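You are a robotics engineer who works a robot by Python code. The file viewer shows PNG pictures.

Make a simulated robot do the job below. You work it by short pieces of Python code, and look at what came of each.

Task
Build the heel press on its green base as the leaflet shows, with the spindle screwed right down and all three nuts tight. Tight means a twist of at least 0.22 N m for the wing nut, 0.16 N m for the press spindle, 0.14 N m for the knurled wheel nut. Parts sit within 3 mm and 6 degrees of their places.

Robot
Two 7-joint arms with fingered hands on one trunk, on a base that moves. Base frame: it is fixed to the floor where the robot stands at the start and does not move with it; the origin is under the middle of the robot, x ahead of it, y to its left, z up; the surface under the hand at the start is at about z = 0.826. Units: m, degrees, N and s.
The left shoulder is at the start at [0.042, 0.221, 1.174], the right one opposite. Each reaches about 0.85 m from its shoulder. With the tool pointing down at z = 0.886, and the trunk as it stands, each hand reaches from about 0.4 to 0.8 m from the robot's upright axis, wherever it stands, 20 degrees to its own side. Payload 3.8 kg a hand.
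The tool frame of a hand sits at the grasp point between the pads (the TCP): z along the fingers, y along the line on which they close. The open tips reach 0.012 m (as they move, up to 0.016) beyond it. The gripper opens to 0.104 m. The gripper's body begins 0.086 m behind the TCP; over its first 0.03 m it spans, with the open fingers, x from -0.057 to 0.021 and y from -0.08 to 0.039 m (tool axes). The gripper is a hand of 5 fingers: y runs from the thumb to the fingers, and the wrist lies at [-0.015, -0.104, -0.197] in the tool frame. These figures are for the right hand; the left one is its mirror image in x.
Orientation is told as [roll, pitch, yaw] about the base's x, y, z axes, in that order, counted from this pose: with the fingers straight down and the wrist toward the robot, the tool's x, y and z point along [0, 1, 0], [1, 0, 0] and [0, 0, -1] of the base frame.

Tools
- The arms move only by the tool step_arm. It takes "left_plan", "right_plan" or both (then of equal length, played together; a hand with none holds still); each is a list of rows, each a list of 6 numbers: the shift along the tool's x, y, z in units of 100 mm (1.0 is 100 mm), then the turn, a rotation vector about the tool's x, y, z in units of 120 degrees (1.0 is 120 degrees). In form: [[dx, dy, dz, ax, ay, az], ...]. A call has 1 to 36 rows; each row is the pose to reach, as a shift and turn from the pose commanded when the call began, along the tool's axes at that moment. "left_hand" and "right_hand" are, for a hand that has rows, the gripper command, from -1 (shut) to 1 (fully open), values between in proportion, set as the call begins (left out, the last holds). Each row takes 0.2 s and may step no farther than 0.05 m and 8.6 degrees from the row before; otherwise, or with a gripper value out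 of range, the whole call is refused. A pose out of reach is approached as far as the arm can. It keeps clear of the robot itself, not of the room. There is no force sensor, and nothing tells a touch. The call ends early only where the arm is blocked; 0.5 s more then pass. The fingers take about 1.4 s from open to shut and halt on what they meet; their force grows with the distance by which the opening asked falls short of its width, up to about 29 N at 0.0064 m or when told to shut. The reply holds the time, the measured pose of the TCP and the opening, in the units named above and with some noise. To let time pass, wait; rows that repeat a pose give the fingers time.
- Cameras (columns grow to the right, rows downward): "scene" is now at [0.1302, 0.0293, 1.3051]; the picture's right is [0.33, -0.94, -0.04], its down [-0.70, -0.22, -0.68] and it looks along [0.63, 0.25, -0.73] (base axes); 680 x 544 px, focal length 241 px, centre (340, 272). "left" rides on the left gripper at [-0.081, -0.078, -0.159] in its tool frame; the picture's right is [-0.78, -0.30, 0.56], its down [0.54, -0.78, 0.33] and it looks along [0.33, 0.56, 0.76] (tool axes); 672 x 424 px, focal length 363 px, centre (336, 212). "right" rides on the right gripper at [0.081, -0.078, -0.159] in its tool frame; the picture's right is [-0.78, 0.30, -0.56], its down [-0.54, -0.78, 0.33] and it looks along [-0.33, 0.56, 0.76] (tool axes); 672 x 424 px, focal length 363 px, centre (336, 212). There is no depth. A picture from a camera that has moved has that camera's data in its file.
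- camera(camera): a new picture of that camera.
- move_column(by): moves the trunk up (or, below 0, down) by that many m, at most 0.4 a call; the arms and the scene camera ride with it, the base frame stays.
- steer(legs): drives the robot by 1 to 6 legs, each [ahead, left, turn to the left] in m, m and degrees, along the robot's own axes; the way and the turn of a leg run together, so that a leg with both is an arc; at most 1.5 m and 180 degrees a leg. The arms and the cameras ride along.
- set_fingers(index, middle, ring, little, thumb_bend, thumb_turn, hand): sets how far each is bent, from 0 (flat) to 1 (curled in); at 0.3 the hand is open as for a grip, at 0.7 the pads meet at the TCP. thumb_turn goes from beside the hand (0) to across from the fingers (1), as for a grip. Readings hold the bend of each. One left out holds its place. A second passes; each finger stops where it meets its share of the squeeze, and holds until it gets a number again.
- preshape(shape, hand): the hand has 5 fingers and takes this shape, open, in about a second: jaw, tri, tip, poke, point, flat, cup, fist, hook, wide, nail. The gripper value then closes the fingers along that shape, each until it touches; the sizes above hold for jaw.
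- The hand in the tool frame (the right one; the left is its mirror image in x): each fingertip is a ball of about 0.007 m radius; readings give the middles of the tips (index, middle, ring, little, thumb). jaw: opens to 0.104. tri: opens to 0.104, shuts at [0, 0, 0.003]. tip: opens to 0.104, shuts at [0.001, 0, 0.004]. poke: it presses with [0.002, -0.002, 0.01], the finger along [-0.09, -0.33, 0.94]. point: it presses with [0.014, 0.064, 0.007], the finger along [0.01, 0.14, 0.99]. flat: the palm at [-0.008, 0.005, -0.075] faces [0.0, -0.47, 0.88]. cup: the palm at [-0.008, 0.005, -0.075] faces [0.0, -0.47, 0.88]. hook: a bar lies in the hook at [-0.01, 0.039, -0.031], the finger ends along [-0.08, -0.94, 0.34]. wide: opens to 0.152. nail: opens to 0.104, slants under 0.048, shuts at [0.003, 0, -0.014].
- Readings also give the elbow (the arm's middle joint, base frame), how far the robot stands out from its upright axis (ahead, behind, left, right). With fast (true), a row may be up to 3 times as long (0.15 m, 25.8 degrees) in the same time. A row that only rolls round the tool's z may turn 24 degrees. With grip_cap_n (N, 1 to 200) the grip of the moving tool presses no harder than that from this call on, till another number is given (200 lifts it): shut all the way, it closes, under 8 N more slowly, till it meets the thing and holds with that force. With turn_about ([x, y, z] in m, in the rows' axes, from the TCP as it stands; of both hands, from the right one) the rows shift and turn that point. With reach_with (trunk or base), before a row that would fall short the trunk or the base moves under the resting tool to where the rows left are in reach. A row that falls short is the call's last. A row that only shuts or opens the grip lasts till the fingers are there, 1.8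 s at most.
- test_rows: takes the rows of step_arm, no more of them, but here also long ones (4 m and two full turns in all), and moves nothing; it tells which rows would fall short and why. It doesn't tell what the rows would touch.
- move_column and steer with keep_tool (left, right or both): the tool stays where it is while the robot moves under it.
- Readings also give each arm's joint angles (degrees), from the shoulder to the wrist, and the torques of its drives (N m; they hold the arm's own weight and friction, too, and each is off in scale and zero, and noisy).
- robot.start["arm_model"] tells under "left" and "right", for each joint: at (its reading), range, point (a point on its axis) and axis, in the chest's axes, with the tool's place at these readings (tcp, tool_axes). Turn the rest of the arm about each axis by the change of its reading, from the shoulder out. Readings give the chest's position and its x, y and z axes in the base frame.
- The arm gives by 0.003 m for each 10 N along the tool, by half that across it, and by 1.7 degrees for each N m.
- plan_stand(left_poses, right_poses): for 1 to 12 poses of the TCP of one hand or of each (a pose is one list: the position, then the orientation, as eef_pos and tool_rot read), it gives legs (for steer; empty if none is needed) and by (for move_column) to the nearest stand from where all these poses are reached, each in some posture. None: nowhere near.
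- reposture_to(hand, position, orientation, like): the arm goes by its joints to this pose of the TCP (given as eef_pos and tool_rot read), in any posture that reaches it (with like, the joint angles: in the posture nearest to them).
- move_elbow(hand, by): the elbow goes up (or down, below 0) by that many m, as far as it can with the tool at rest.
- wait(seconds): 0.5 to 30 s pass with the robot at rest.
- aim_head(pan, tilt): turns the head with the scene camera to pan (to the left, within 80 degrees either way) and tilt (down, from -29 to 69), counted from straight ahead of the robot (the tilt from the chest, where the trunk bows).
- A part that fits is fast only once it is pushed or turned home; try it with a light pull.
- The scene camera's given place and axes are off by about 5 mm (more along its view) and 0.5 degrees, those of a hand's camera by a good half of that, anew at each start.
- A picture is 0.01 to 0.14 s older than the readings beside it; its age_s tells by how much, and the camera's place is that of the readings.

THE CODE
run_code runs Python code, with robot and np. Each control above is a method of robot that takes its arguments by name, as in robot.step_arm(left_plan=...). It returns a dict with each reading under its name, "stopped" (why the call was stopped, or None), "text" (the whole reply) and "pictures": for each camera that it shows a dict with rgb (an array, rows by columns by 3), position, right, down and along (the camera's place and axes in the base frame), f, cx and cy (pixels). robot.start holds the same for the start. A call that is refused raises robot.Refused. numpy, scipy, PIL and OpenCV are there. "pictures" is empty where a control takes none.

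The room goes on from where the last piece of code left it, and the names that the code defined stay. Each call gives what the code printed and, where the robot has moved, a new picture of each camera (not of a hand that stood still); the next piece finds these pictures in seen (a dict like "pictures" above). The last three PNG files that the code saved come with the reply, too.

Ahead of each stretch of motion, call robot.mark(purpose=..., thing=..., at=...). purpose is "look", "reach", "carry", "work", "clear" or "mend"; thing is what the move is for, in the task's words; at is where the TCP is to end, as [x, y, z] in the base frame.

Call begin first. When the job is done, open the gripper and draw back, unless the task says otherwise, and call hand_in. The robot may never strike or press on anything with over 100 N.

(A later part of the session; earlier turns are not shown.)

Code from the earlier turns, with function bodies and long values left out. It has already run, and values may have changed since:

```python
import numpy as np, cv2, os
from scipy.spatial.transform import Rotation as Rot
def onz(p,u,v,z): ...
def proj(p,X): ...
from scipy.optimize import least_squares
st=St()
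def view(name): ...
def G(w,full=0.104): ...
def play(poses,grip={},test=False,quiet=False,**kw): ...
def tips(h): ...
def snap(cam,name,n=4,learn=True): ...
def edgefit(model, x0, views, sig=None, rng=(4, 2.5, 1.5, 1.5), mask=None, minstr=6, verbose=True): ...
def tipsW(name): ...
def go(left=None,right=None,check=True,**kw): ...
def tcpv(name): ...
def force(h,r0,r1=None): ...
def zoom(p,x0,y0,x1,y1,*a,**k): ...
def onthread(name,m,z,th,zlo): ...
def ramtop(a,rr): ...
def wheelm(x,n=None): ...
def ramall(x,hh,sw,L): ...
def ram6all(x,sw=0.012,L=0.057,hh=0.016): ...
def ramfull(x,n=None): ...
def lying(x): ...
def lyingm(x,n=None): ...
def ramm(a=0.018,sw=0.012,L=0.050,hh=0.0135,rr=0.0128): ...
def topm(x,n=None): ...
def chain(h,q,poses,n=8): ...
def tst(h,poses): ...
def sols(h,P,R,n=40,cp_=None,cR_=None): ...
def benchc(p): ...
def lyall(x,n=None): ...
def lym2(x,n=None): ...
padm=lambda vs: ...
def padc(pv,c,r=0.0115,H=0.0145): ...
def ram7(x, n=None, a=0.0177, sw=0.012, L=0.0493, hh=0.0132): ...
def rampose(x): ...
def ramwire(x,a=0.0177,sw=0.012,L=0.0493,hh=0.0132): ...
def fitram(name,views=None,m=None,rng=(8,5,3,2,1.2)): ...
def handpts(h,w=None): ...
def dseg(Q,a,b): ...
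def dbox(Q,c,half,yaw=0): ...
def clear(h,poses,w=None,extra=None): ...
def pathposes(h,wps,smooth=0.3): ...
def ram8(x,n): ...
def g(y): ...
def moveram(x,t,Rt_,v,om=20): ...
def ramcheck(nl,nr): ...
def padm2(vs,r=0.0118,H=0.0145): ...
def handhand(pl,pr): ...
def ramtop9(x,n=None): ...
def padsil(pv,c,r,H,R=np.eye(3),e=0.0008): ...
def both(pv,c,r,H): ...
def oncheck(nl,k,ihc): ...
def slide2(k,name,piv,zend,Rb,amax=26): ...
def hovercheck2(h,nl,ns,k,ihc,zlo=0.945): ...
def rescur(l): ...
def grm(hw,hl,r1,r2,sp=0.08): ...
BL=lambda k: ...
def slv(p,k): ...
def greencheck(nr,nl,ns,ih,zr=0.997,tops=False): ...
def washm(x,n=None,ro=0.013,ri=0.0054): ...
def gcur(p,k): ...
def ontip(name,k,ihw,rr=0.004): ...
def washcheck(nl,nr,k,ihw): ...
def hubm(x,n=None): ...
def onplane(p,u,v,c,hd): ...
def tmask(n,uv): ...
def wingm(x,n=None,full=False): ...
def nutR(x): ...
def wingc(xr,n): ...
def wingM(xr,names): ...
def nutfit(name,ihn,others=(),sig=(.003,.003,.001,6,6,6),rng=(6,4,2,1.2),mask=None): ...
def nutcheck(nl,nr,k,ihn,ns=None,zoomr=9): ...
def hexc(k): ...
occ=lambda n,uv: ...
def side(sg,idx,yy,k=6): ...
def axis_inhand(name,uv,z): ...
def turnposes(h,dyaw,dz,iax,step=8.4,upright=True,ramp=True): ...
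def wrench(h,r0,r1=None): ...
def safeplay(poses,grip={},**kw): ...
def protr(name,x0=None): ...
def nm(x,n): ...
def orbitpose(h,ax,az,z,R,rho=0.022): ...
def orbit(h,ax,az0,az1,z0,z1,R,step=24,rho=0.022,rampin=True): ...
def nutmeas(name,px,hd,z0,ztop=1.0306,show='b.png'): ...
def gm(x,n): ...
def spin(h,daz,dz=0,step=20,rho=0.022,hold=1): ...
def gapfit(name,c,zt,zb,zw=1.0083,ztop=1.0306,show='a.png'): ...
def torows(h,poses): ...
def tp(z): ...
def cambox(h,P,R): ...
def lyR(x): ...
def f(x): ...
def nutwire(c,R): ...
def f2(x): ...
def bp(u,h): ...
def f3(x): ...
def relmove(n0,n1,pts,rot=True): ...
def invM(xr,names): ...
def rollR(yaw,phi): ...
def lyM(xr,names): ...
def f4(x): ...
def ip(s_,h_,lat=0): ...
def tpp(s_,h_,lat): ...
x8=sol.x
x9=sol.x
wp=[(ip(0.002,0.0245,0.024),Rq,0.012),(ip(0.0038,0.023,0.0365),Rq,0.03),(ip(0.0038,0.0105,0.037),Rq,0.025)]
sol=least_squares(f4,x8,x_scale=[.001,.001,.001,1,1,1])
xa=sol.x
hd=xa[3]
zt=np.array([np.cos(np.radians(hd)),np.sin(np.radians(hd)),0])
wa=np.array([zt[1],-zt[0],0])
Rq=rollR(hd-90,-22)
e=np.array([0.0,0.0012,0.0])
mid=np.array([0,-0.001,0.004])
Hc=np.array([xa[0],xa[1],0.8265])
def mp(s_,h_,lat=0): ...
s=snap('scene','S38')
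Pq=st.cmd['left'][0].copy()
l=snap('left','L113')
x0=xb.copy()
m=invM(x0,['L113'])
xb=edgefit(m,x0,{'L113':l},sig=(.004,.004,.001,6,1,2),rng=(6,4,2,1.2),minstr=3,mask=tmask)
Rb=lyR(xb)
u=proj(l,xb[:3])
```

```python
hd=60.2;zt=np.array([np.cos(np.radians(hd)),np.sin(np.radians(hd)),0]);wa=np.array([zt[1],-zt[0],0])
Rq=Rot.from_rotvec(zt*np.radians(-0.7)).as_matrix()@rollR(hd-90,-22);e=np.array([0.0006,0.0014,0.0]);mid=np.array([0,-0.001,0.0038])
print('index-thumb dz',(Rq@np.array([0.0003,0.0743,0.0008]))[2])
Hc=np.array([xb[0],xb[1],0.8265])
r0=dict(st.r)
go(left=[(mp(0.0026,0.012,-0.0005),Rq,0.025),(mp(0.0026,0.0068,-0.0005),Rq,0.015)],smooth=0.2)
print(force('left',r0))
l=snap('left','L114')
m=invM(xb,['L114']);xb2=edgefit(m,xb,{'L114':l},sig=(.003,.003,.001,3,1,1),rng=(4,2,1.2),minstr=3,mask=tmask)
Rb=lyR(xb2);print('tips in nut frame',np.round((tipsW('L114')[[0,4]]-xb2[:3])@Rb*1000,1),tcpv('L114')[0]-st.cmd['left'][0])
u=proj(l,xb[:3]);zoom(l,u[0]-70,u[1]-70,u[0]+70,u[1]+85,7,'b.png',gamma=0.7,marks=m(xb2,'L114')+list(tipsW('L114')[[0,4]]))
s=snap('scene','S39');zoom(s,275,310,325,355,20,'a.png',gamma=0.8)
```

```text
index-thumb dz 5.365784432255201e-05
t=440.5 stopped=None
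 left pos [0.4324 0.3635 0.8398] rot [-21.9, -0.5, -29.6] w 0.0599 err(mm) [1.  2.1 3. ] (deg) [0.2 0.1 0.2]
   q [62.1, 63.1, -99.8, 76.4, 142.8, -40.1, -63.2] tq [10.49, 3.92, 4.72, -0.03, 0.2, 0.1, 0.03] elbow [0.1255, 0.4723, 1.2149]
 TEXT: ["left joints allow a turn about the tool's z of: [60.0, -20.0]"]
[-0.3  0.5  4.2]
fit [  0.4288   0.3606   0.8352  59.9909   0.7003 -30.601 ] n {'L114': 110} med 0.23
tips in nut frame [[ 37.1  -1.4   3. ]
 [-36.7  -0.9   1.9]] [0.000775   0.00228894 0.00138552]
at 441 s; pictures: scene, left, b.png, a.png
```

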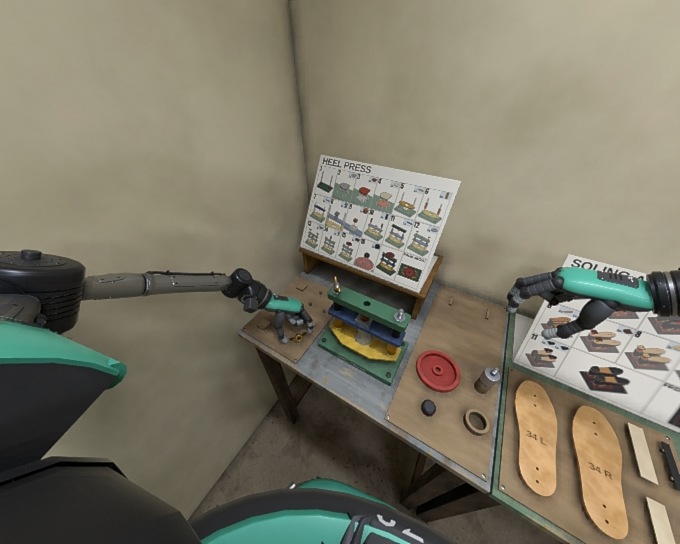

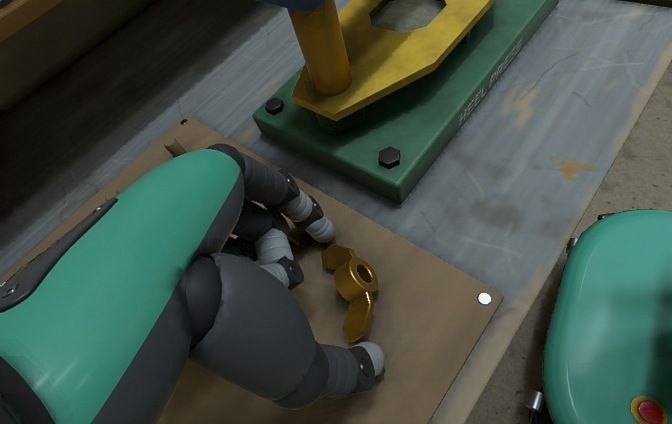

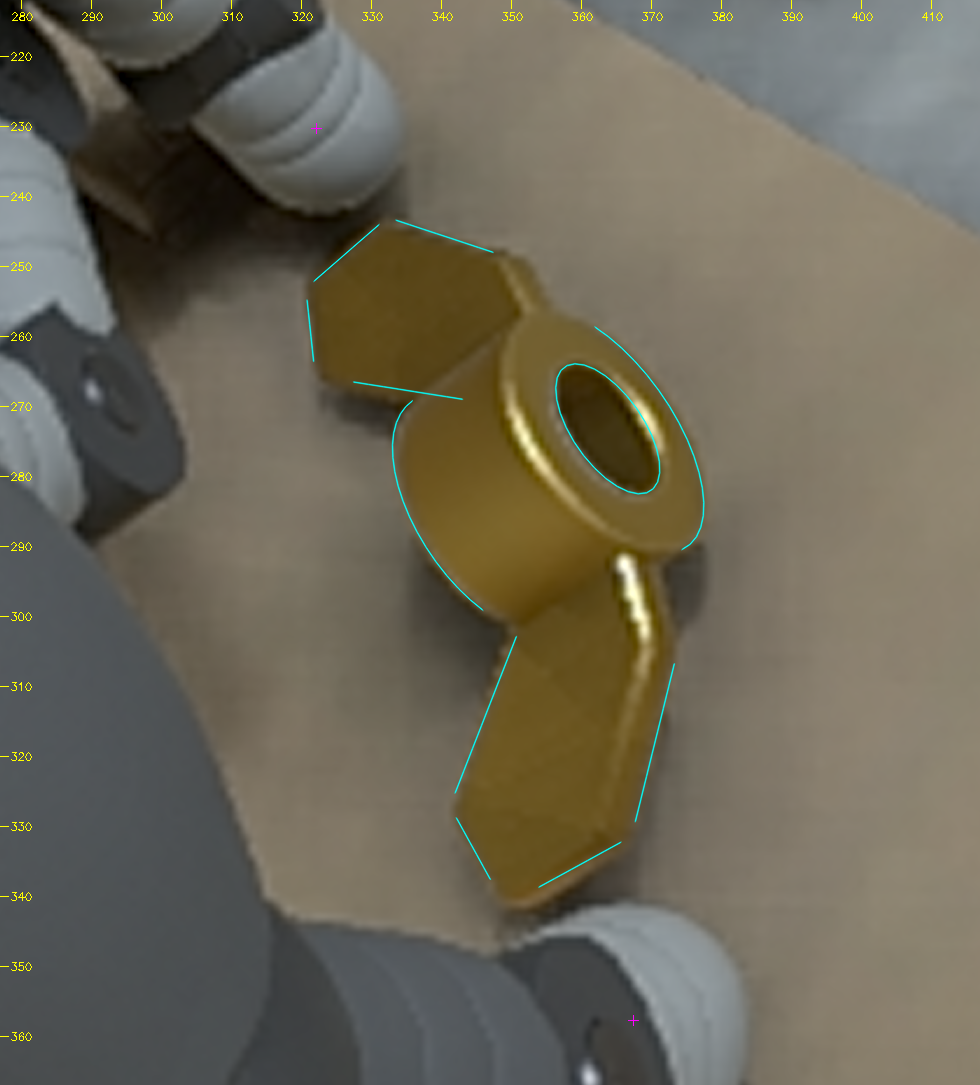

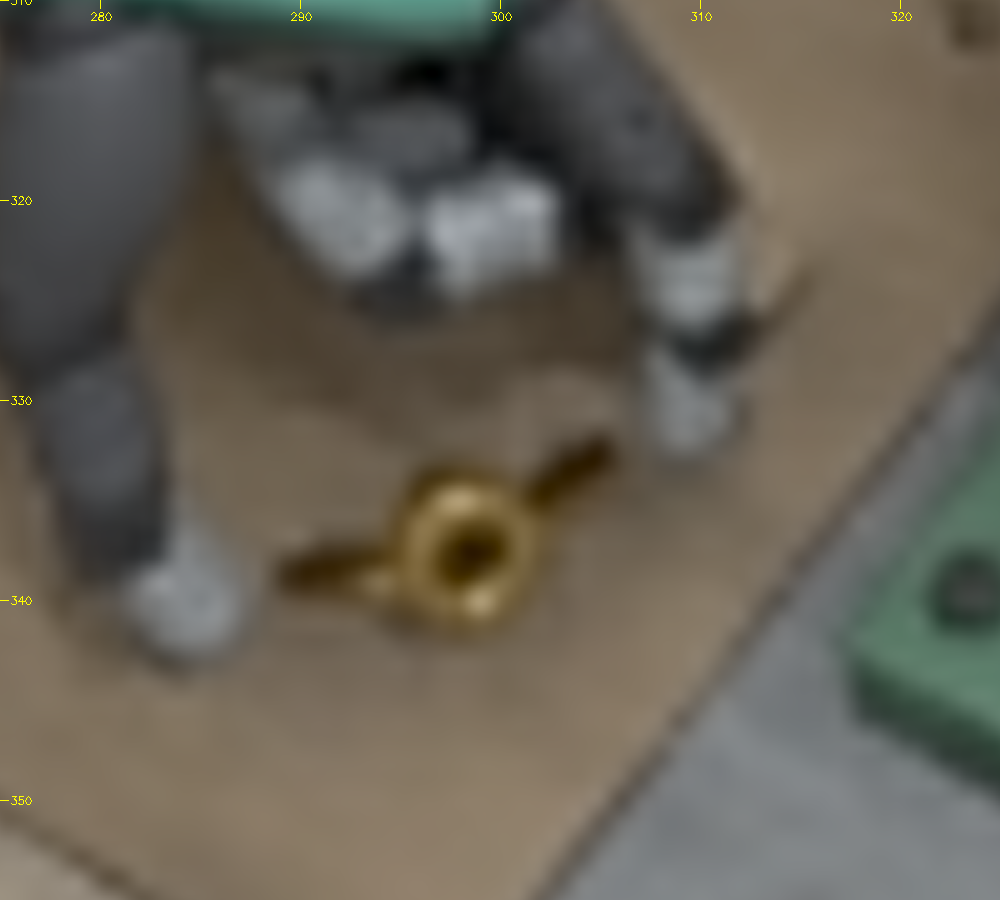

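```python
Pq=st.cmd['left'][0]+[0,0,0.001]
play({'left':[(Pq,Rq)]*2},{'left':None},quiet=True) if False else None
safeplay({'left':[(Pq,Rq)]*3},{'left':-1},grip_cap_n=5);tips('left')
l=snap('left','L115')
u=proj(l,xb[:3]);zoom(l,u[0]-70,u[1]-70,u[0]+70,u[1]+85,7,'a.png',gamma=0.7,marks=list(tipsW('L115')[[0,4]]))
```

```text
t=442.4 stopped=None
 left pos [0.4314 0.3631 0.8393] rot [-21.9, -0.5, -29.6] w 0.0467 err(mm) [0.  1.7 1.5] (deg) [0.2 0.1 0.2]
   q [62.1, 63.1, -99.9, 76.5, 142.7, -40.1, -63.2] tq [10.53, 4.44, 6.56, 0.35, 0.54, 0.05, -0.05] elbow [0.1246, 0.4697, 1.2185]
 TEXT: ["left joints allow a turn about the tool's z of: [60.0, -20.0]"]
left tip w 0.0467 bend [0.54, 0.98, 1.0, 1.0, 0.51, 1.0] tips [[0.0, 0.0272, 0.0037], [0.0086, -0.0034, -0.0547], [0.025, -0.0067, -0.0633], [0.0376, -0.0068, -0.0678], [-0.0012, -0.0353, 0.0037]]
at 442 s; pictures: scene, left, a.png
```

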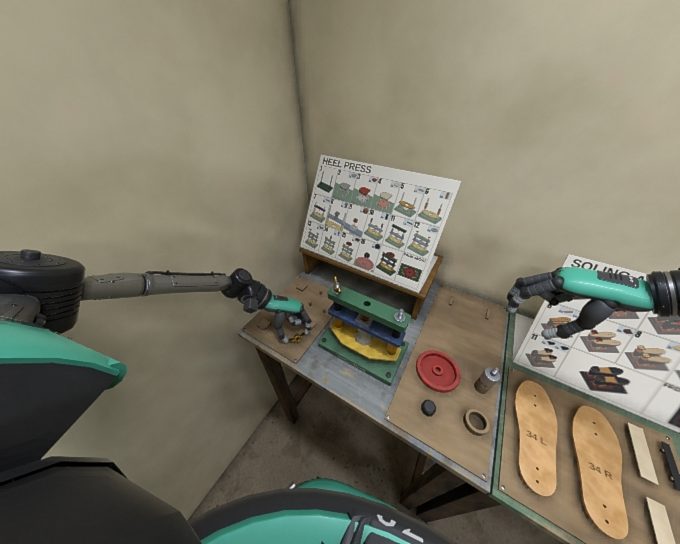

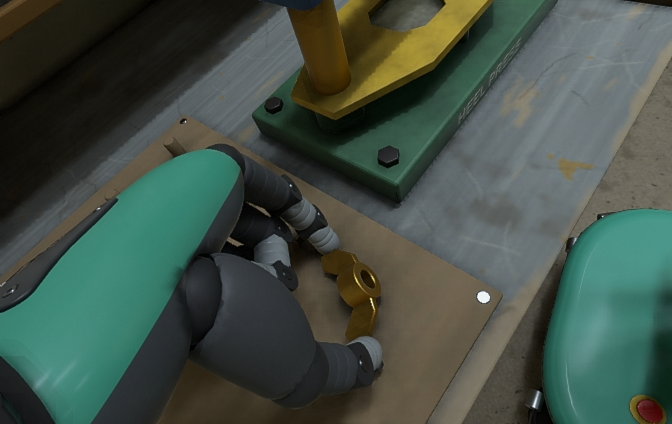

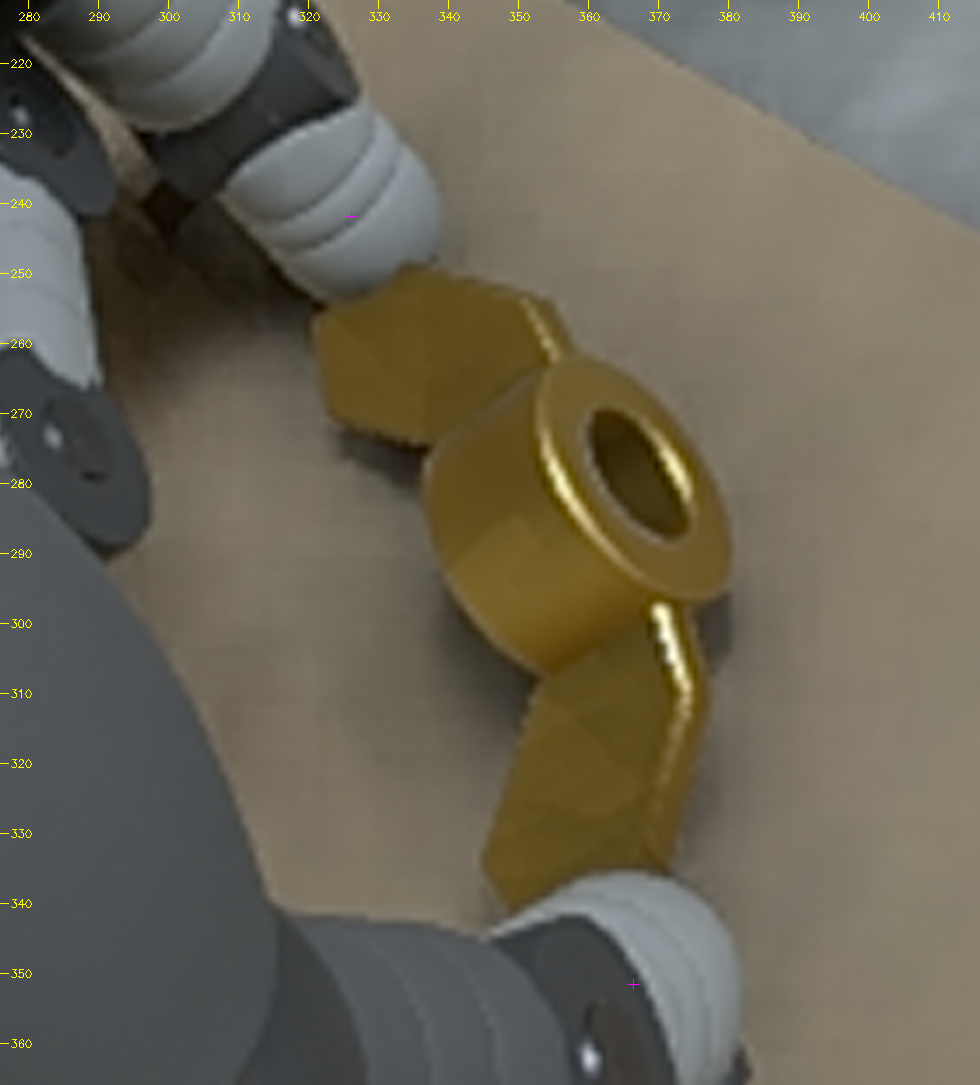

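```python
cp=np.array(st.r['chest position']);cRm=np.array(st.r['chest axes']).T
pin=np.array([-0.0005,-0.004,0.0037]);C1=st.cmd['left'][0]+Rq@pin
def rollpose(phi,h,dyaw=0,pitch=0,sh=(0,0,0)):
    y=hd-90+dyaw;xax=np.array([-np.sin(np.radians(y)),np.cos(np.radians(y)),0])
    R=Rot.from_rotvec(xax*np.radians(pitch)).as_matrix()@rollR(y,phi)
    return (np.array([C1[0],C1[1],0.8265+h])+np.array(sh)-R@pin,R)
for pt in (0,12):
    print('pitch',pt)
    phis=np.arange(-22,80,10)
    poses=[st.cmd['left']]+[rollpose(p,0.018 if p<0 else 0.024,0,pt*np.sin(np.pi*np.clip((p+22)/75,0,1))) for p in phis]
    chain('left',np.array(st.r['left_joint angles']),poses,n=3)
H=handpts('left',0.047)
for p in (50,60,70,78):
    P_,R_=rollpose(p,0.022);W=np.vstack([np.c_[H[:-1,:3]@R_.T+P_,H[:-1,3]],np.c_[cambox('left',P_,R_),np.zeros(8)]])
    edge=0.362+(0.32-W[:,1])*0.058
    dx=edge-W[:,0];dz=W[:,2]-0.8265;d=np.where(dx>0,np.hypot(dx,np.maximum(dz,0)),dz)-W[:,3]
    print(p,'bench clear',np.round(d.min()*1000),d.argmin(),'cam',np.round(d[-8:].min()*1000),'base',np.round((st.obs['base'](W[:,:3])-W[:,3]).min()*1000))
l=view('L115');print([np.round(onz(l,*uv,0.8235),3) for uv in [(458,410),(520,300),(600,118),(650,20)]])
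```

```text
pitch 0
[0.431 0.361 0.848] [  64.   64. -101.   78.  141.  -40.  -61.] e 0.0000 a 0.00 elbow [0.122 0.471 1.223]
[0.431 0.361 0.848] [  68.   68. -106.   88.  129.  -29.  -54.] e 0.0000 a 0.00 elbow [0.107 0.478 1.238]
[0.431 0.36  0.848] [  75.   70. -115.   97.  107.  -18.  -37.] e 0.0000 a 0.00 elbow [0.101 0.482 1.253]
[0.43  0.36  0.854] [  72.   73. -111.  105.   60.  -17.    2.] e 0.0000 a 0.01 elbow [0.086 0.484 1.252]
[0.43  0.359 0.854] [  60.   74. -100.  110.   25.  -23.   27.] e 0.0000 a 0.00 elbow [0.073 0.482 1.238]
[0.43  0.359 0.854] [ 52.  73. -95. 114.   2. -32.  40.] e 0.0000 a 0.00 elbow [0.069 0.48  1.226]
[0.43  0.358 0.854] [ 47.  71. -95. 116. -14. -42.  46.] e 0.0000 a 0.00 elbow [0.072 0.476 1.212]
[0.429 0.358 0.853] [ 44.  68. -96. 115. -26. -51.  48.] e 0.0000 a 0.00 elbow [0.078 0.469 1.195]
[0.429 0.357 0.853] [ 41.  64. -97. 113. -37. -61.  48.] e 0.0000 a 0.00 elbow [0.086 0.461 1.176]
[0.429 0.357 0.852] [ 38.  59. -99. 108. -46. -69.  47.] e 0.0000 a 0.00 elbow [0.094 0.449 1.156]
[0.429 0.357 0.852] [  36.   54. -100.  102.  -54.  -76.   46.] e 0.0000 a 0.00 elbow [0.103 0.435 1.136]
pitch 12
[0.431 0.361 0.848] [  64.   64. -101.   78.  141.  -40.  -61.] e 0.0000 a 0.00 elbow [0.122 0.471 1.223]
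[0.431 0.361 0.848] [  73.   66. -110.   88.  121.  -31.  -44.] e 0.0000 a 0.00 elbow [0.121 0.477 1.244]
[0.431 0.36  0.848] [  81.   65. -118.   96.   94.  -26.  -20.] e 0.0000 a 0.00 elbow [0.126 0.478 1.259]
[0.431 0.359 0.853] [  82.   66. -119.  103.   64.  -29.    4.] e 0.0000 a 0.00 elbow [0.123 0.479 1.262]
[0.431 0.359 0.853] [  78.   67. -116.  109.   40.  -35.   19.] e 0.0000 a 0.00 elbow [0.118 0.479 1.254]
[0.43  0.358 0.853] [  72.   67. -114.  113.   18.  -40.   30.] e 0.0000 a 0.00 elbow [0.111 0.478 1.242]
[0.43  0.358 0.853] [  66.   67. -112.  116.   -3.  -46.   41.] e 0.0000 a 0.00 elbow [0.106 0.476 1.229]
[0.429 0.358 0.853] [  60.   66. -113.  115.  -22.  -54.   50.] e 0.0000 a 0.00 elbow [0.105 0.472 1.213]
[0.429 0.357 0.853] [  55.   62. -114.  113.  -34.  -64.   54.] e 0.0000 a 0.00 elbow [0.113 0.464 1.194]
[0.429 0.357 0.852] [  52.   57. -115.  108.  -42.  -74.   53.] e 0.0000 a 0.00 elbow [0.126 0.452 1.173]
[0.429 0.357 0.852] [  49.   51. -116.  102.  -48.  -82.   51.] e 0.0000 a 0.00 elbow [0.137 0.437 1.152]
50 bench clear 8.0 0 cam 110.0 base 14.0
60 bench clear 7.0 0 cam 101.0 base 10.0
70 bench clear 7.0 0 cam 95.0 base 5.0
78 bench clear 6.0 0 cam 93.0 base -1.0
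[array([0.356, 0.371, 0.824]), array([0.36 , 0.313, 0.824]), array([0.38 , 0.186, 0.824]), array([0.391, 0.087, 0.824])]
at 442 s; pictures: none, as the robot has not moved
```

```python
def rp(p,h=None):
    k=np.clip((p+22)/60,0,1)
    return rollpose(p,h if h else 0.016+0.008*np.clip((p+22)/25,0,1),0,12*np.sin(np.pi*np.clip((p+22)/80,0,1)),(-0.012*k,0.013*k,0))
P_,R_=st.cmd['left']
ps=[(P_+[0,0,0.002],R_),(P_+[0,0,0.005],R_)]+[rp(p) for p in (-20,-17,-13,-9,-5,-1,3,7,11,15,20,25,30,33)]
safeplay({'left':ps});tips('left')
l=snap('left','L116');s=snap('scene','S40')
zoom(l,285,215,425,370,7,'b.png',gamma=0.7);zoom(s,270,305,325,355,18,'a.png',gamma=0.8)
```

```text
t=446.1 stopped=None
 left pos [0.4182 0.3709 0.8534] rot [33.0, 10.1, -29.9] w 0.0002 err(mm) [-1.   0.8  0.3] (deg) [ 0.1  0.1 -0.1]
   q [71.3, 69.6, -115.6, 115.8, 8.1, -42.4, 34.8] tq [9.3, 3.1, 6.68, 2.02, -0.44, 0.09, 0.07] elbow [0.0986, 0.4796, 1.2432]
 TEXT: ["left joints allow a turn about the tool's z of: [220.0, -220.0]"]
left tip w 0.0002 bend [0.7, 0.96, 0.98, 0.99, 0.7, 1.0] tips [[-0.0017, 0.003, 0.0038], [0.0084, -0.0043, -0.0513], [0.025, -0.0063, -0.0597], [0.0367, -0.007, -0.0651], [0.0009, -0.0084, 0.0029]]
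at 446 s; pictures: scene, left, b.png, a.png
```

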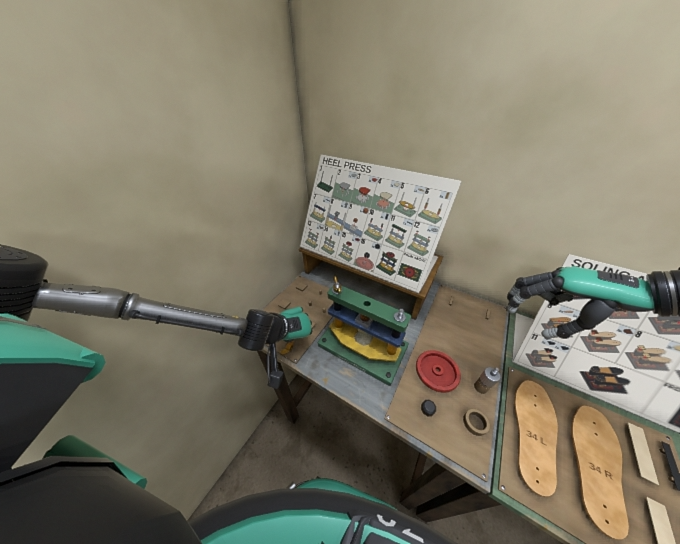

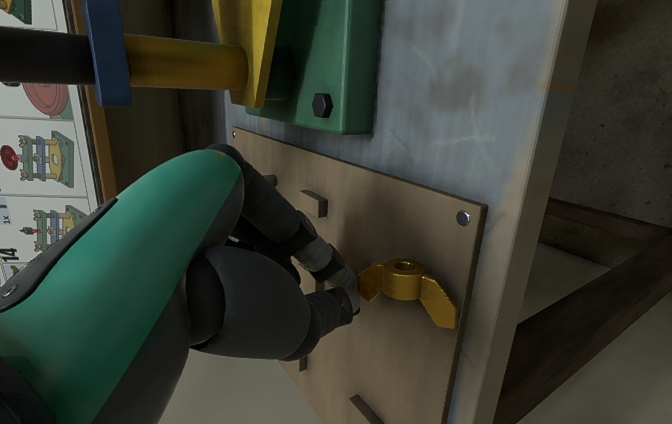

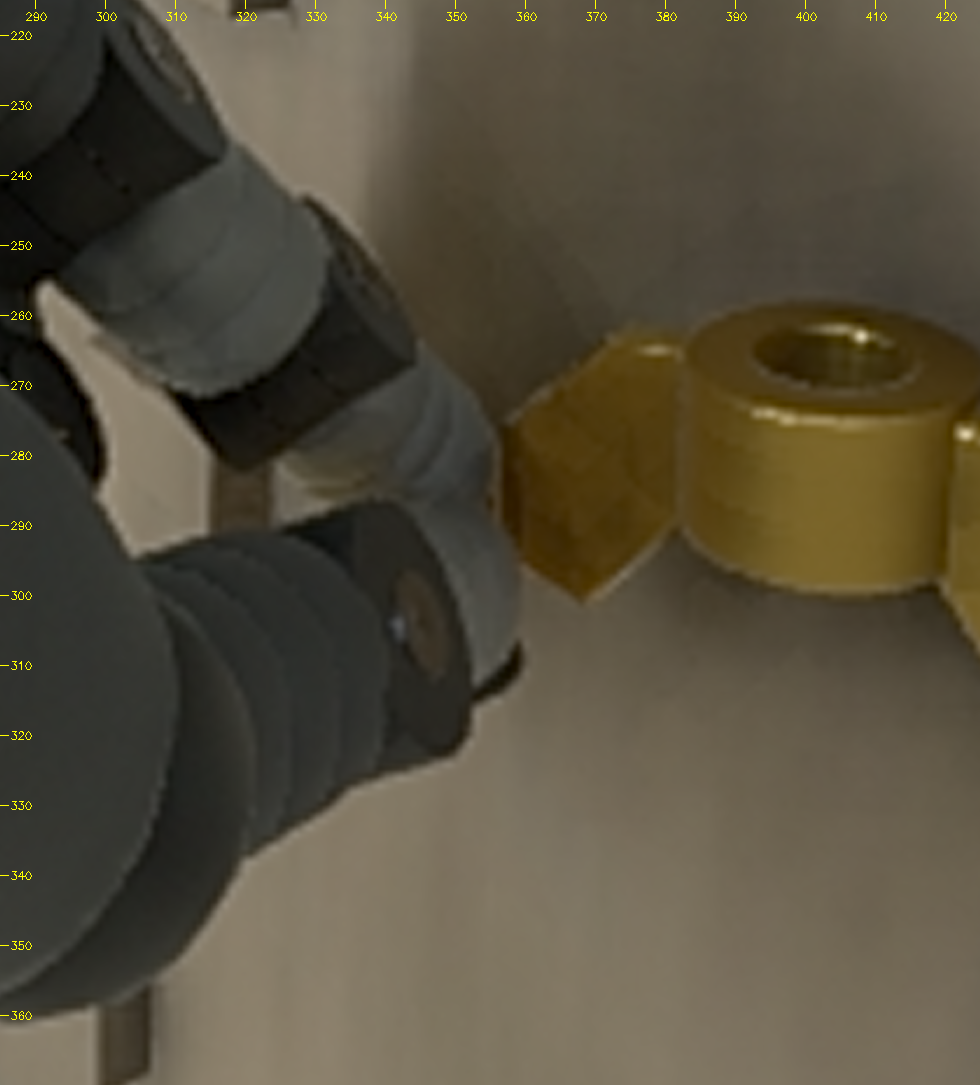

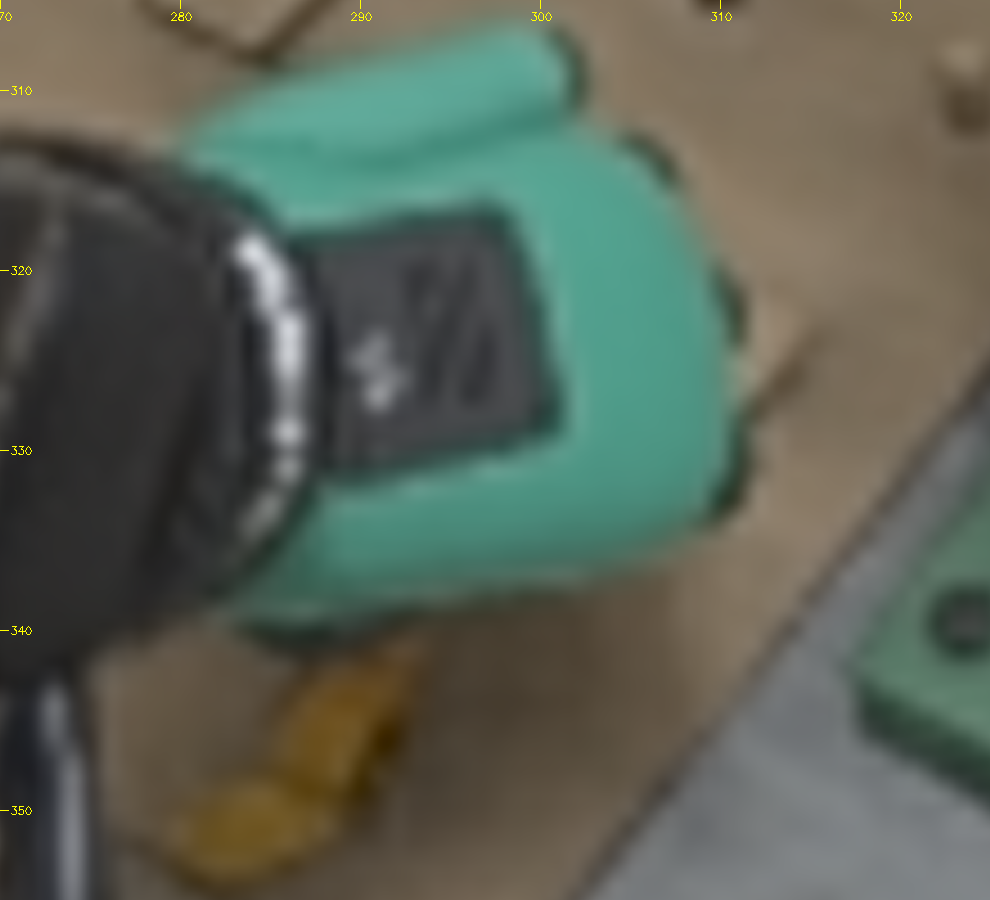

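```python
l=view('L116')
cb_=onz(l,404,266,0.8265+0.0147);hd=80
x0=np.array([*(cb_+0.012*np.array([np.cos(np.radians(hd))*.86,np.sin(np.radians(hd))*.86,-.51])),hd,0,-31])
m=invM(x0,['L116']);xc=edgefit(m,x0,{'L116':l},sig=(.004,.004,.001,15,1,2),rng=(7,5,3,2,1.2),minstr=3,mask=tmask)
m=invM(xc,['L116']);xc=edgefit(m,xc,{'L116':l},sig=(.004,.004,.001,15,1,2),rng=(3,2,1.2),minstr=3,mask=tmask)
Rc_=lyR(xc)
for sg in (1,-1): print(np.round(xc[:3]+Rc_@[sg*0.0252,0,0.0088],4),np.round(xc[:3]+Rc_@[sg*0.018,0,0.0105],4))
zoom(l,335,195,500,360,6.5,'b.png',gamma=0.7,marks=m(xc,'L116'))
print('mat edge',[np.round(onz(l,*uv,0.8265),4) for uv in [(485,204),(465,310),(443,420),(380,172)]],'bench edge',[np.round(onz(l,*uv,0.8235),4) for uv in [(537,100),(503,280),(478,410)]])
print(np.round(tipsW('L116')[[0,4]],4))
```

```text
fit [  0.3876   0.3563   0.8373  81.2115  -0.2087 -28.4983] n {'L116': 58} med 0.52
fit [  0.3867   0.3555   0.8383  81.8375   0.2219 -27.6859] n {'L116': 56} med 0.40
[0.4127 0.3596 0.8341] [0.4058 0.3621 0.8333]
[0.3628 0.3667 0.8343] [0.3702 0.3672 0.8335]
mat edge [array([0.365 , 0.3119, 0.8265]), array([0.3621, 0.3593, 0.8265]), array([0.3589, 0.4215, 0.8265]), array([0.4257, 0.316 , 0.8265])] bench edge [array([0.3577, 0.2727, 0.8235]), array([0.3517, 0.3393, 0.8235]), array([0.3461, 0.4033, 0.8235])]
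[[0.4197 0.3697 0.849 ]
 [0.4111 0.3765 0.8531]]
at 446 s; pictures: b.png
```

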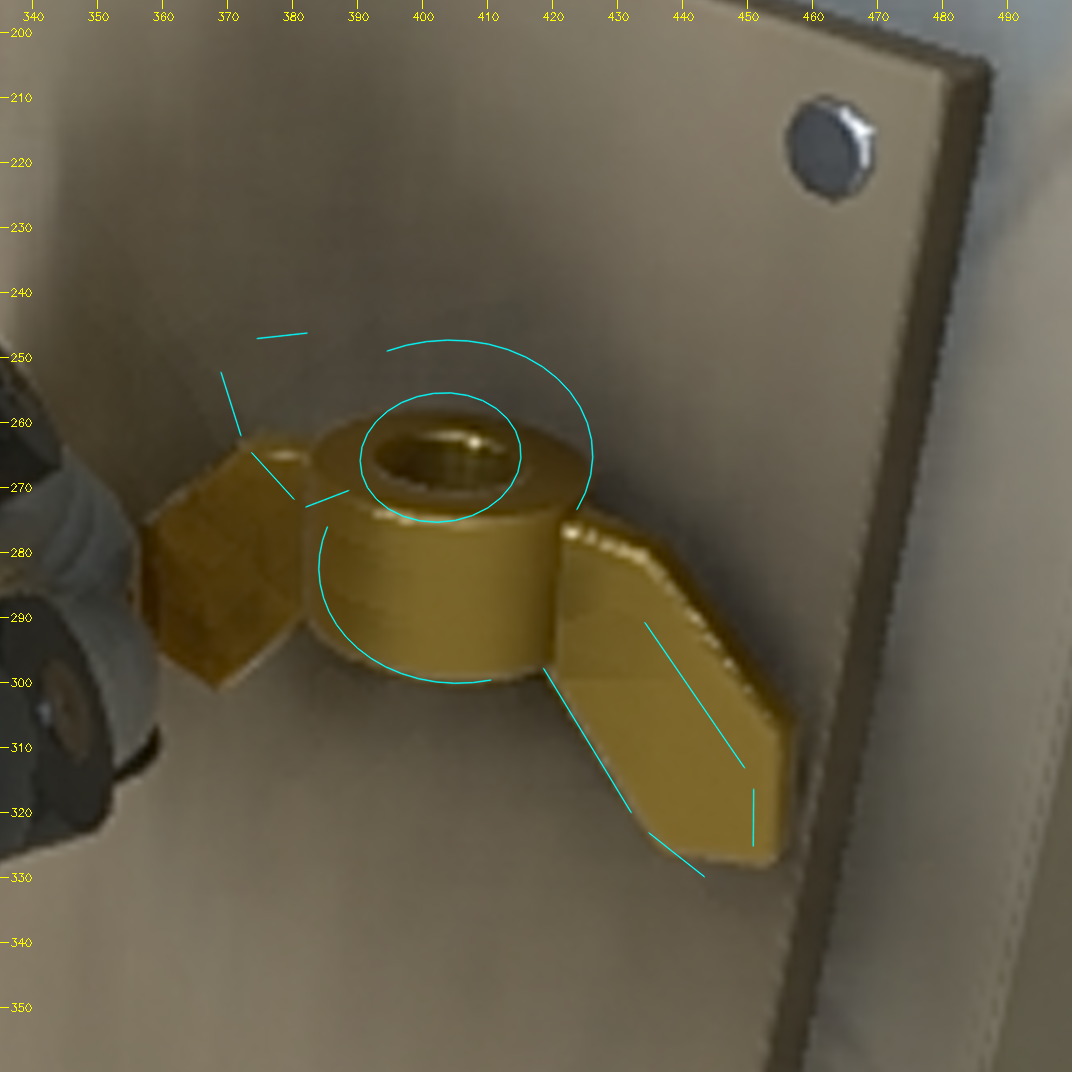

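```python
ob4=[((18,10.5),(368.5,301),1),((25.4,-1),(357,277),1),((16,-9.8),(373,264.5),1),((9.9,-0.3),(382,290),1),((10,-11),(382,266),1),((9.9,-0.3),(420,299),-1),((10,-11),(421.5,277),-1),((18,10.5),(437,325.5),-1),((25,8.8),(453,328.5),-1),((25.4,-1),(454.5,307),-1),((16,-9.8),(435,281),-1)]
def f5(x):
    R=lyR(x);sy=np.sign(R[2,1]);o=[]
    for (r_,z_),uv,sg in ob4: o+=list(proj(l,np.array(x[:3])+R@np.array([sg*r_,sy*1.7,z_])/1000)-uv)
    o+=list(proj(l,np.array(x[:3])+R@np.array([0,0,-12])/1000)-[404,266])
    return np.r_[o,(x[2]-0.8365)/0.002]
sol=least_squares(f5,[0.39,0.36,0.8365,80,0,0],x_scale=[.001,.001,.001,1,1,1]);xc=sol.x;print(np.round(xc,4),np.round(sol.fun,1));Rc_=lyR(xc)
for sg in (1,-1): print(np.round(xc[:3]+Rc_@[sg*0.0252,0,0.004],4))
zoom(l,335,195,500,360,6.5,'b.png',gamma=0.7,marks=nutwire(xc[:3],Rc_))
zoom(view('S40'),265,315,320,365,18,'a.png',gamma=0.8,marks=nutwire(xc[:3],Rc_))
```

```text
[  0.3879   0.3622   0.8374 100.0404 -15.8118  -0.1589] [ 0.2  1.4 -0.4  0.3 -0.8  0.7  0.8 -3.3  0.8 -0.3  0.7 -0.7  0.3 -1.
 -0.2  0.6 -0.5 -0.5  0.3  0.3 -0.5  1.1 -0.5  1.5  0.5]
[0.4111 0.3704 0.8443]
[0.3634 0.3619 0.8306]
at 446 s; pictures: b.png, a.png
```

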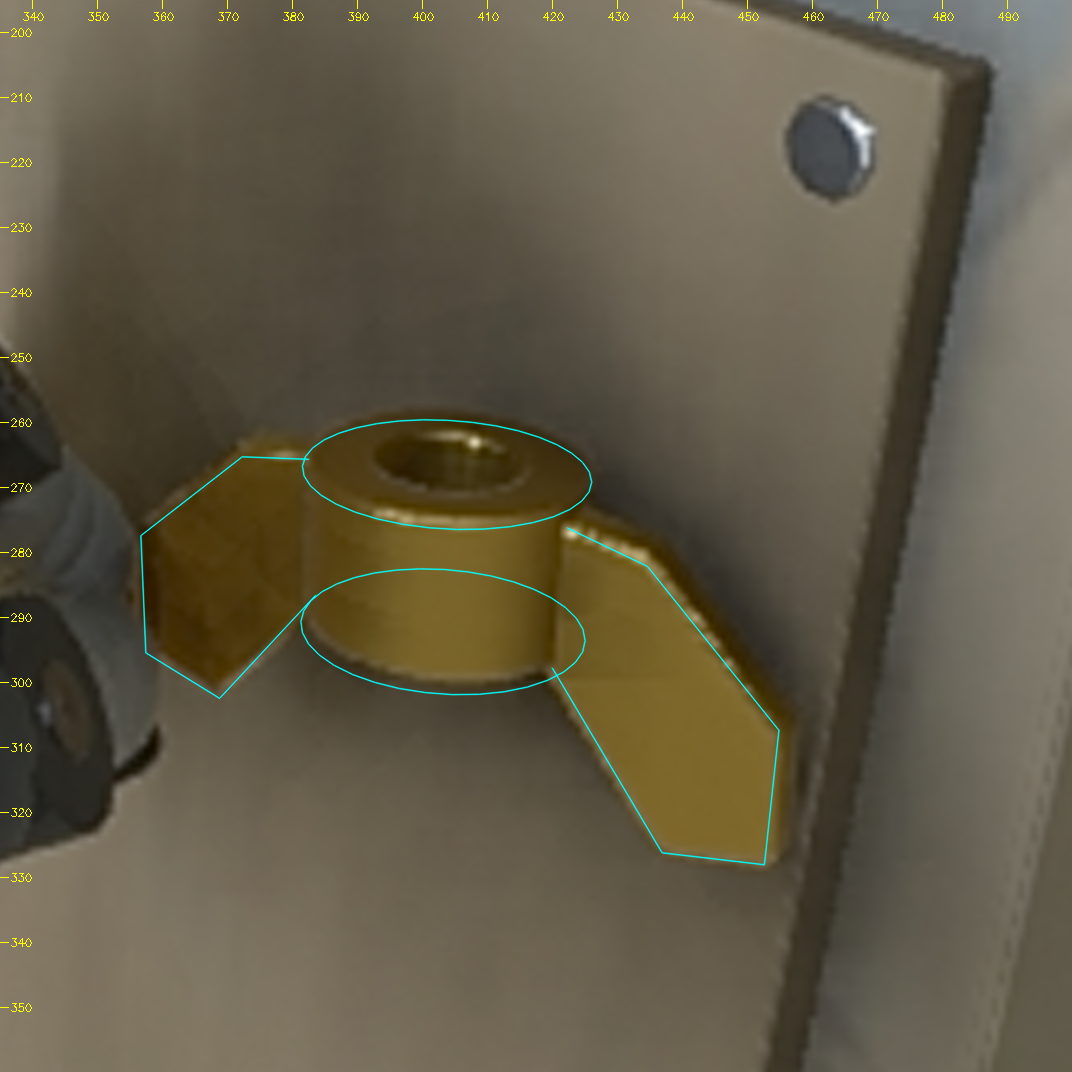

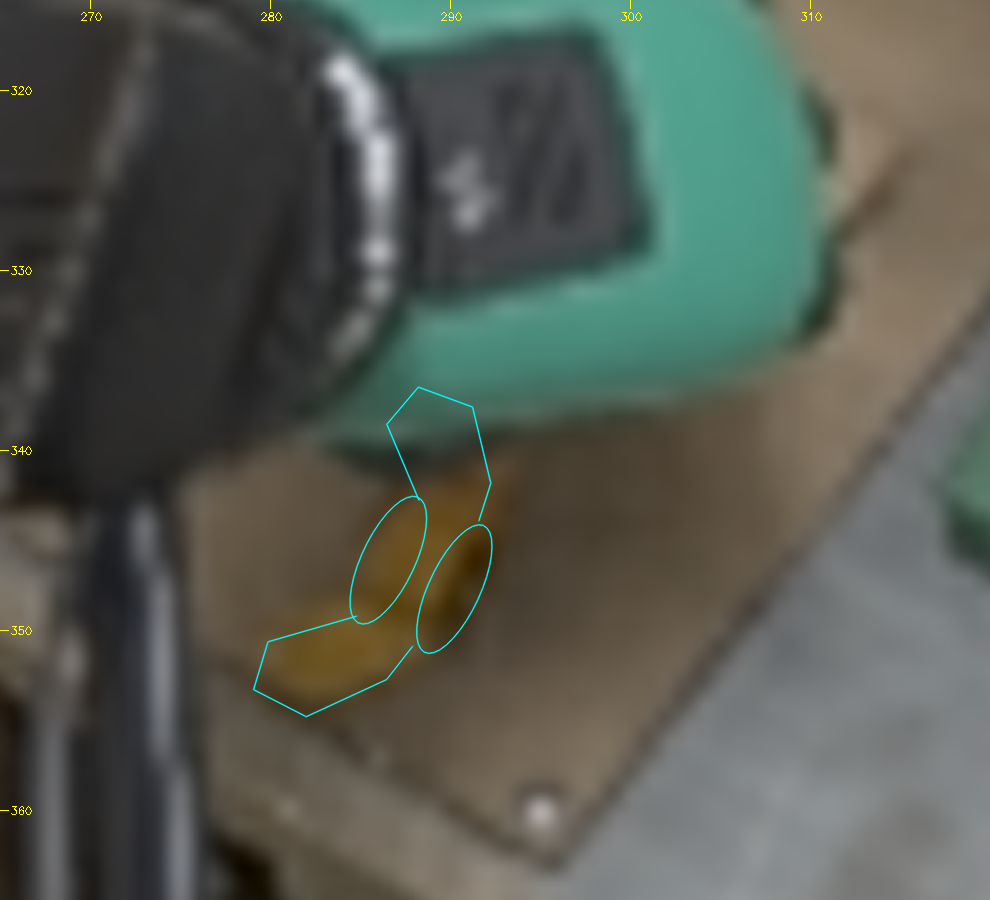

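```python
l=view('L96');zoom(l,255,340,345,415,10,'a.png',gamma=0.8)
l=view('L84');zoom(l,535,80,672,230,6,'b.png',gamma=0.8)
cp=np.array(st.r['chest position']);cRm=np.array(st.r['chest axes']).T
hd=100.0;zt=np.array([np.cos(np.radians(hd)),np.sin(np.radians(hd)),0]);wa=np.array([zt[1],-zt[0],0])
Cn=np.array([xc[0],xc[1],0.8365])-zt*0.006;mid=np.array([0,-0.001,0.0038])
for lean in (-15,-22):
    Rg=rollR(100,lean);Pg=Cn-Rg@mid
    wp=[(st.cmd['left'][0]+[0.006,0.003,0.025],None,0.05),(np.array([0.405,0.37,0.90]),rollR(20,10),0.1),(Pg+[0,0,0.04],Rg,0.1),(Pg,Rg,0.04)]
    ps=pathposes('left',wp);print(len(ps));clear('left',ps,0.024)
    print('cam',min(min(f(cambox('left',*p)).min() for f in st.obs.values()) for p in ps))
    chain('left',np.array(st.r['left_joint angles']),[st.cmd['left']]+ps[3::4]+[ps[-1]],n=3)
    go(left=wp,test=True)
```

```text
28
left clear mm (row,pt) {'postL': (36, 25, 28), 'postR': (134, 16, 28), 'blue': (37, 4, 4), 'shelf': (187, 2, 16), 'leaflet': (154, 2, 16), 'green': (20, 27, 28), 'yellow': (47, 0, 3), 'base': (35, 0, 2)}
cam 0.029550331241823474
[0.423 0.373 0.88 ] [  74.   72. -114.  118.   13.  -44.   34.] e 0.0000 a 0.00 elbow [0.091 0.484 1.253]
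[0.413 0.371 0.891] [  71.   73. -109.  121.   16.  -54.   60.] e 0.0000 a 0.00 elbow [0.084 0.484 1.252]
[0.404 0.369 0.898] [  69.   74. -105.  123.   18.  -64.   87.] e 0.0000 a 0.00 elbow [0.081 0.484 1.249]
[0.397 0.364 0.891] [  63.   68. -102.  123.   17.  -80.  117.] e 0.0000 a 0.00 elbow [0.102 0.477 1.23 ]
[0.391 0.36  0.884] [ 58.  62. -97. 120.  23. -93. 145.] e 0.0000 a 0.00 elbow [0.123 0.467 1.208]
[0.388 0.357 0.866] [ 54.  58. -94. 116.  27. -96. 160.] e 0.0000 a 0.00 elbow [0.133 0.457 1.19 ]
[0.388 0.357 0.84 ] [ 53.  56. -95. 112.  25. -93. 161.] e 0.0000 a 0.00 elbow [0.138 0.451 1.18 ]
[0.388 0.357 0.84 ] [ 53.  56. -95. 112.  25. -93. 161.] e 0.0000 a 0.00 elbow [0.138 0.451 1.18 ]
every row is in reach
left fingertips at the last pose, as now bent (base frame): [[0.39, 0.362, 0.837], [0.367, 0.351, 0.889], [0.35, 0.344, 0.892], [0.338, 0.342, 0.894], [0.389, 0.35, 0.837]]
28
left clear mm (row,pt) {'postL': (57, 25, 28), 'postR': (142, 15, 28), 'blue': (37, 4, 4), 'shelf': (187, 2, 16), 'leaflet': (154, 2, 16), 'green': (42, 27, 28), 'yellow': (47, 0, 3), 'base': (35, 0, 2)}
cam 0.05252365054467352
[0.423 0.373 0.88 ] [  74.   72. -114.  119.   13.  -44.   35.] e 0.0000 a 0.00 elbow [0.091 0.484 1.253]
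[0.413 0.371 0.892] [  71.   73. -109.  121.   16.  -54.   61.] e 0.0000 a 0.00 elbow [0.084 0.484 1.252]
[0.403 0.369 0.898] [  68.   74. -105.  124.   17.  -63.   88.] e 0.0000 a 0.00 elbow [0.08  0.484 1.249]
[0.397 0.364 0.891] [  62.   70. -103.  124.   13.  -78.  121.] e 0.0000 a 0.00 elbow [0.094 0.479 1.231]
[0.391 0.36  0.884] [ 56.  64. -98. 122.  16. -90. 150.] e 0.0000 a 0.00 elbow [0.112 0.469 1.208]
[0.387 0.357 0.866] [ 52.  60. -95. 118.  19. -94. 166.] e 0.0000 a 0.00 elbow [0.122 0.46  1.188]
[0.387 0.357 0.84 ] [ 50.  58. -97. 114.  17. -92. 167.] e 0.0000 a 0.00 elbow [0.127 0.453 1.177]
[0.387 0.357 0.84 ] [ 50.  58. -97. 114.  17. -92. 167.] e 0.0000 a 0.00 elbow [0.127 0.453 1.177]
every row is in reach
left fingertips at the last pose, as now bent (base frame): [[0.39, 0.362, 0.838], [0.361, 0.35, 0.886], [0.343, 0.343, 0.887], [0.331, 0.341, 0.887], [0.389, 0.35, 0.837]]
at 446 s; pictures: scene, a.png, b.png
```

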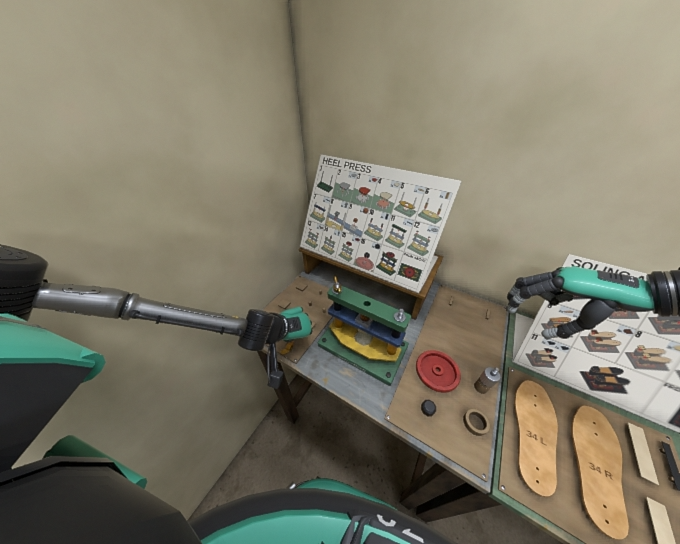

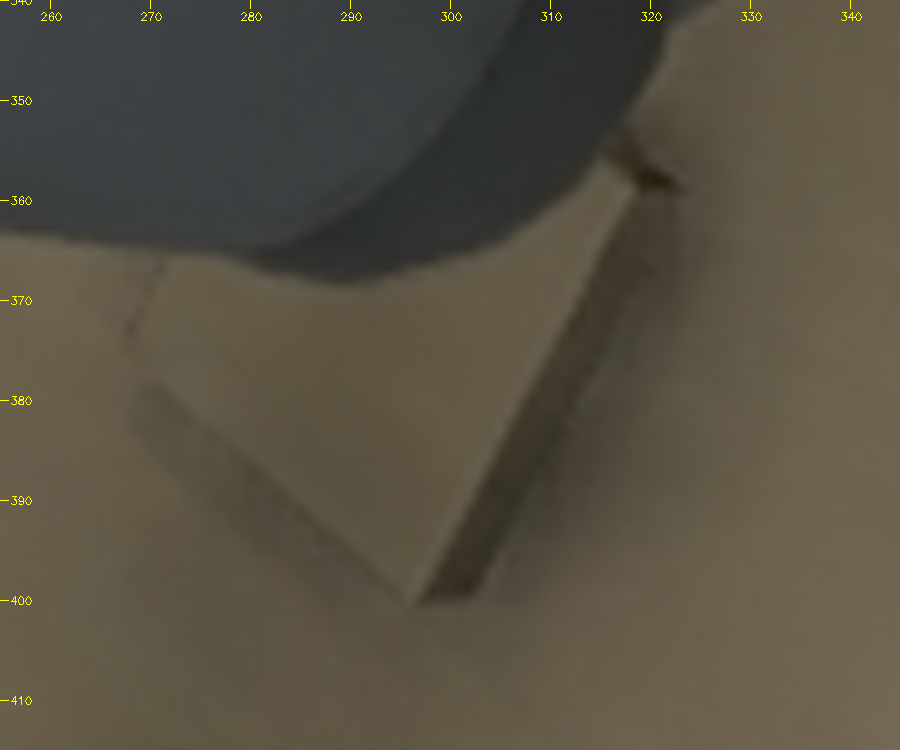

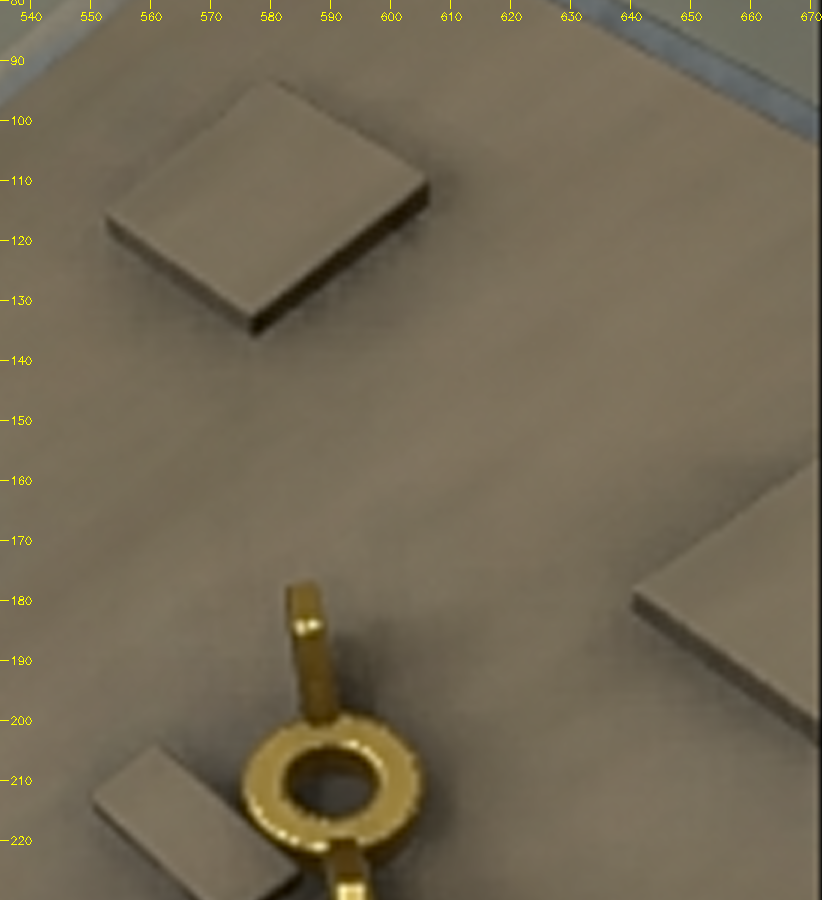

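```python
l=view('L96')
print([np.round(onz(l,*uv,0.8335),4) for uv in [(318.5,358.5),(296.3,400.3),(267.5,375)]],np.round(onz(l,302,399.7,0.8265),4))
l=view('L84');print([np.round(onz(l,*uv,0.8335),4) for uv in [(577,132.5),(606.3,110),(580,92.5),(552.5,115.7)]])
Rg=rollR(100,-15);Pg=Cn-Rg@mid
wp=[(st.cmd['left'][0]+[0.006,0.003,0.025],None,0.05),(np.array([0.405,0.37,0.895]),rollR(20,10),0.1),(Pg+[0,0,0.045],rollR(85,-12),0.1),(Pg+[0,0,0.024],Rg,0.05)]
robot.mark(purpose='mend',thing='wing nut',at=Pg.tolist())
go(left=wp[:1],smooth=0.2,quiet=True) if False else None
go(left=wp,gl=G(0.022));tips('left')
l=snap('left','L117')
u=proj(l,xc[:3]);zoom(l,u[0]-65,u[1]-65,u[0]+65,u[1]+65,8,'b.png',gamma=0.7,marks=nutwire(xc[:3],lyR(xc))+list(tipsW('L117')[[0,4]]))
s=snap('scene','S41');zoom(s,265,315,320,365,18,'a.png',gamma=0.8,marks=nutwire(xc[:3],lyR(xc)))
```

```text
[array([0.4215, 0.4647, 0.8335]), array([0.392 , 0.4631, 0.8335]), array([0.3904, 0.4921, 0.8335])] [0.3923 0.4632 0.8265]
[array([0.4227, 0.4644, 0.8335]), array([0.4211, 0.4931, 0.8335]), array([0.3912, 0.4921, 0.8335]), array([0.394 , 0.4623, 0.8335])]
t=451.2 stopped=None
 left pos [0.386  0.3585 0.8634] rot [-14.8, -0.2, 100.1] w 0.0225 err(mm) [-1.8  1.4 -0.8] (deg) [0.2 0.2 0.1]
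   q [55.2, 58.1, -95.6, 115.6, 26.8, -95.8, 160.3] tq [8.81, 4.3, 6.12, 2.51, -0.4, -0.64, 0.11] elbow [0.1365, 0.4589, 1.1901]
 TEXT: ["left joints allow a turn about the tool's z of: [360.0, -40.0]"]
left tip w 0.0225 bend [0.61, 0.93, 0.95, 0.96, 0.62, 1.0] tips [[-0.0002, 0.0177, 0.004], [0.0081, -0.004, -0.0474], [0.0252, -0.0066, -0.0562], [0.0374, -0.0079, -0.0625], [-0.0006, -0.0188, 0.0031]]
at 451 s; pictures: scene, left, b.png, a.png
```

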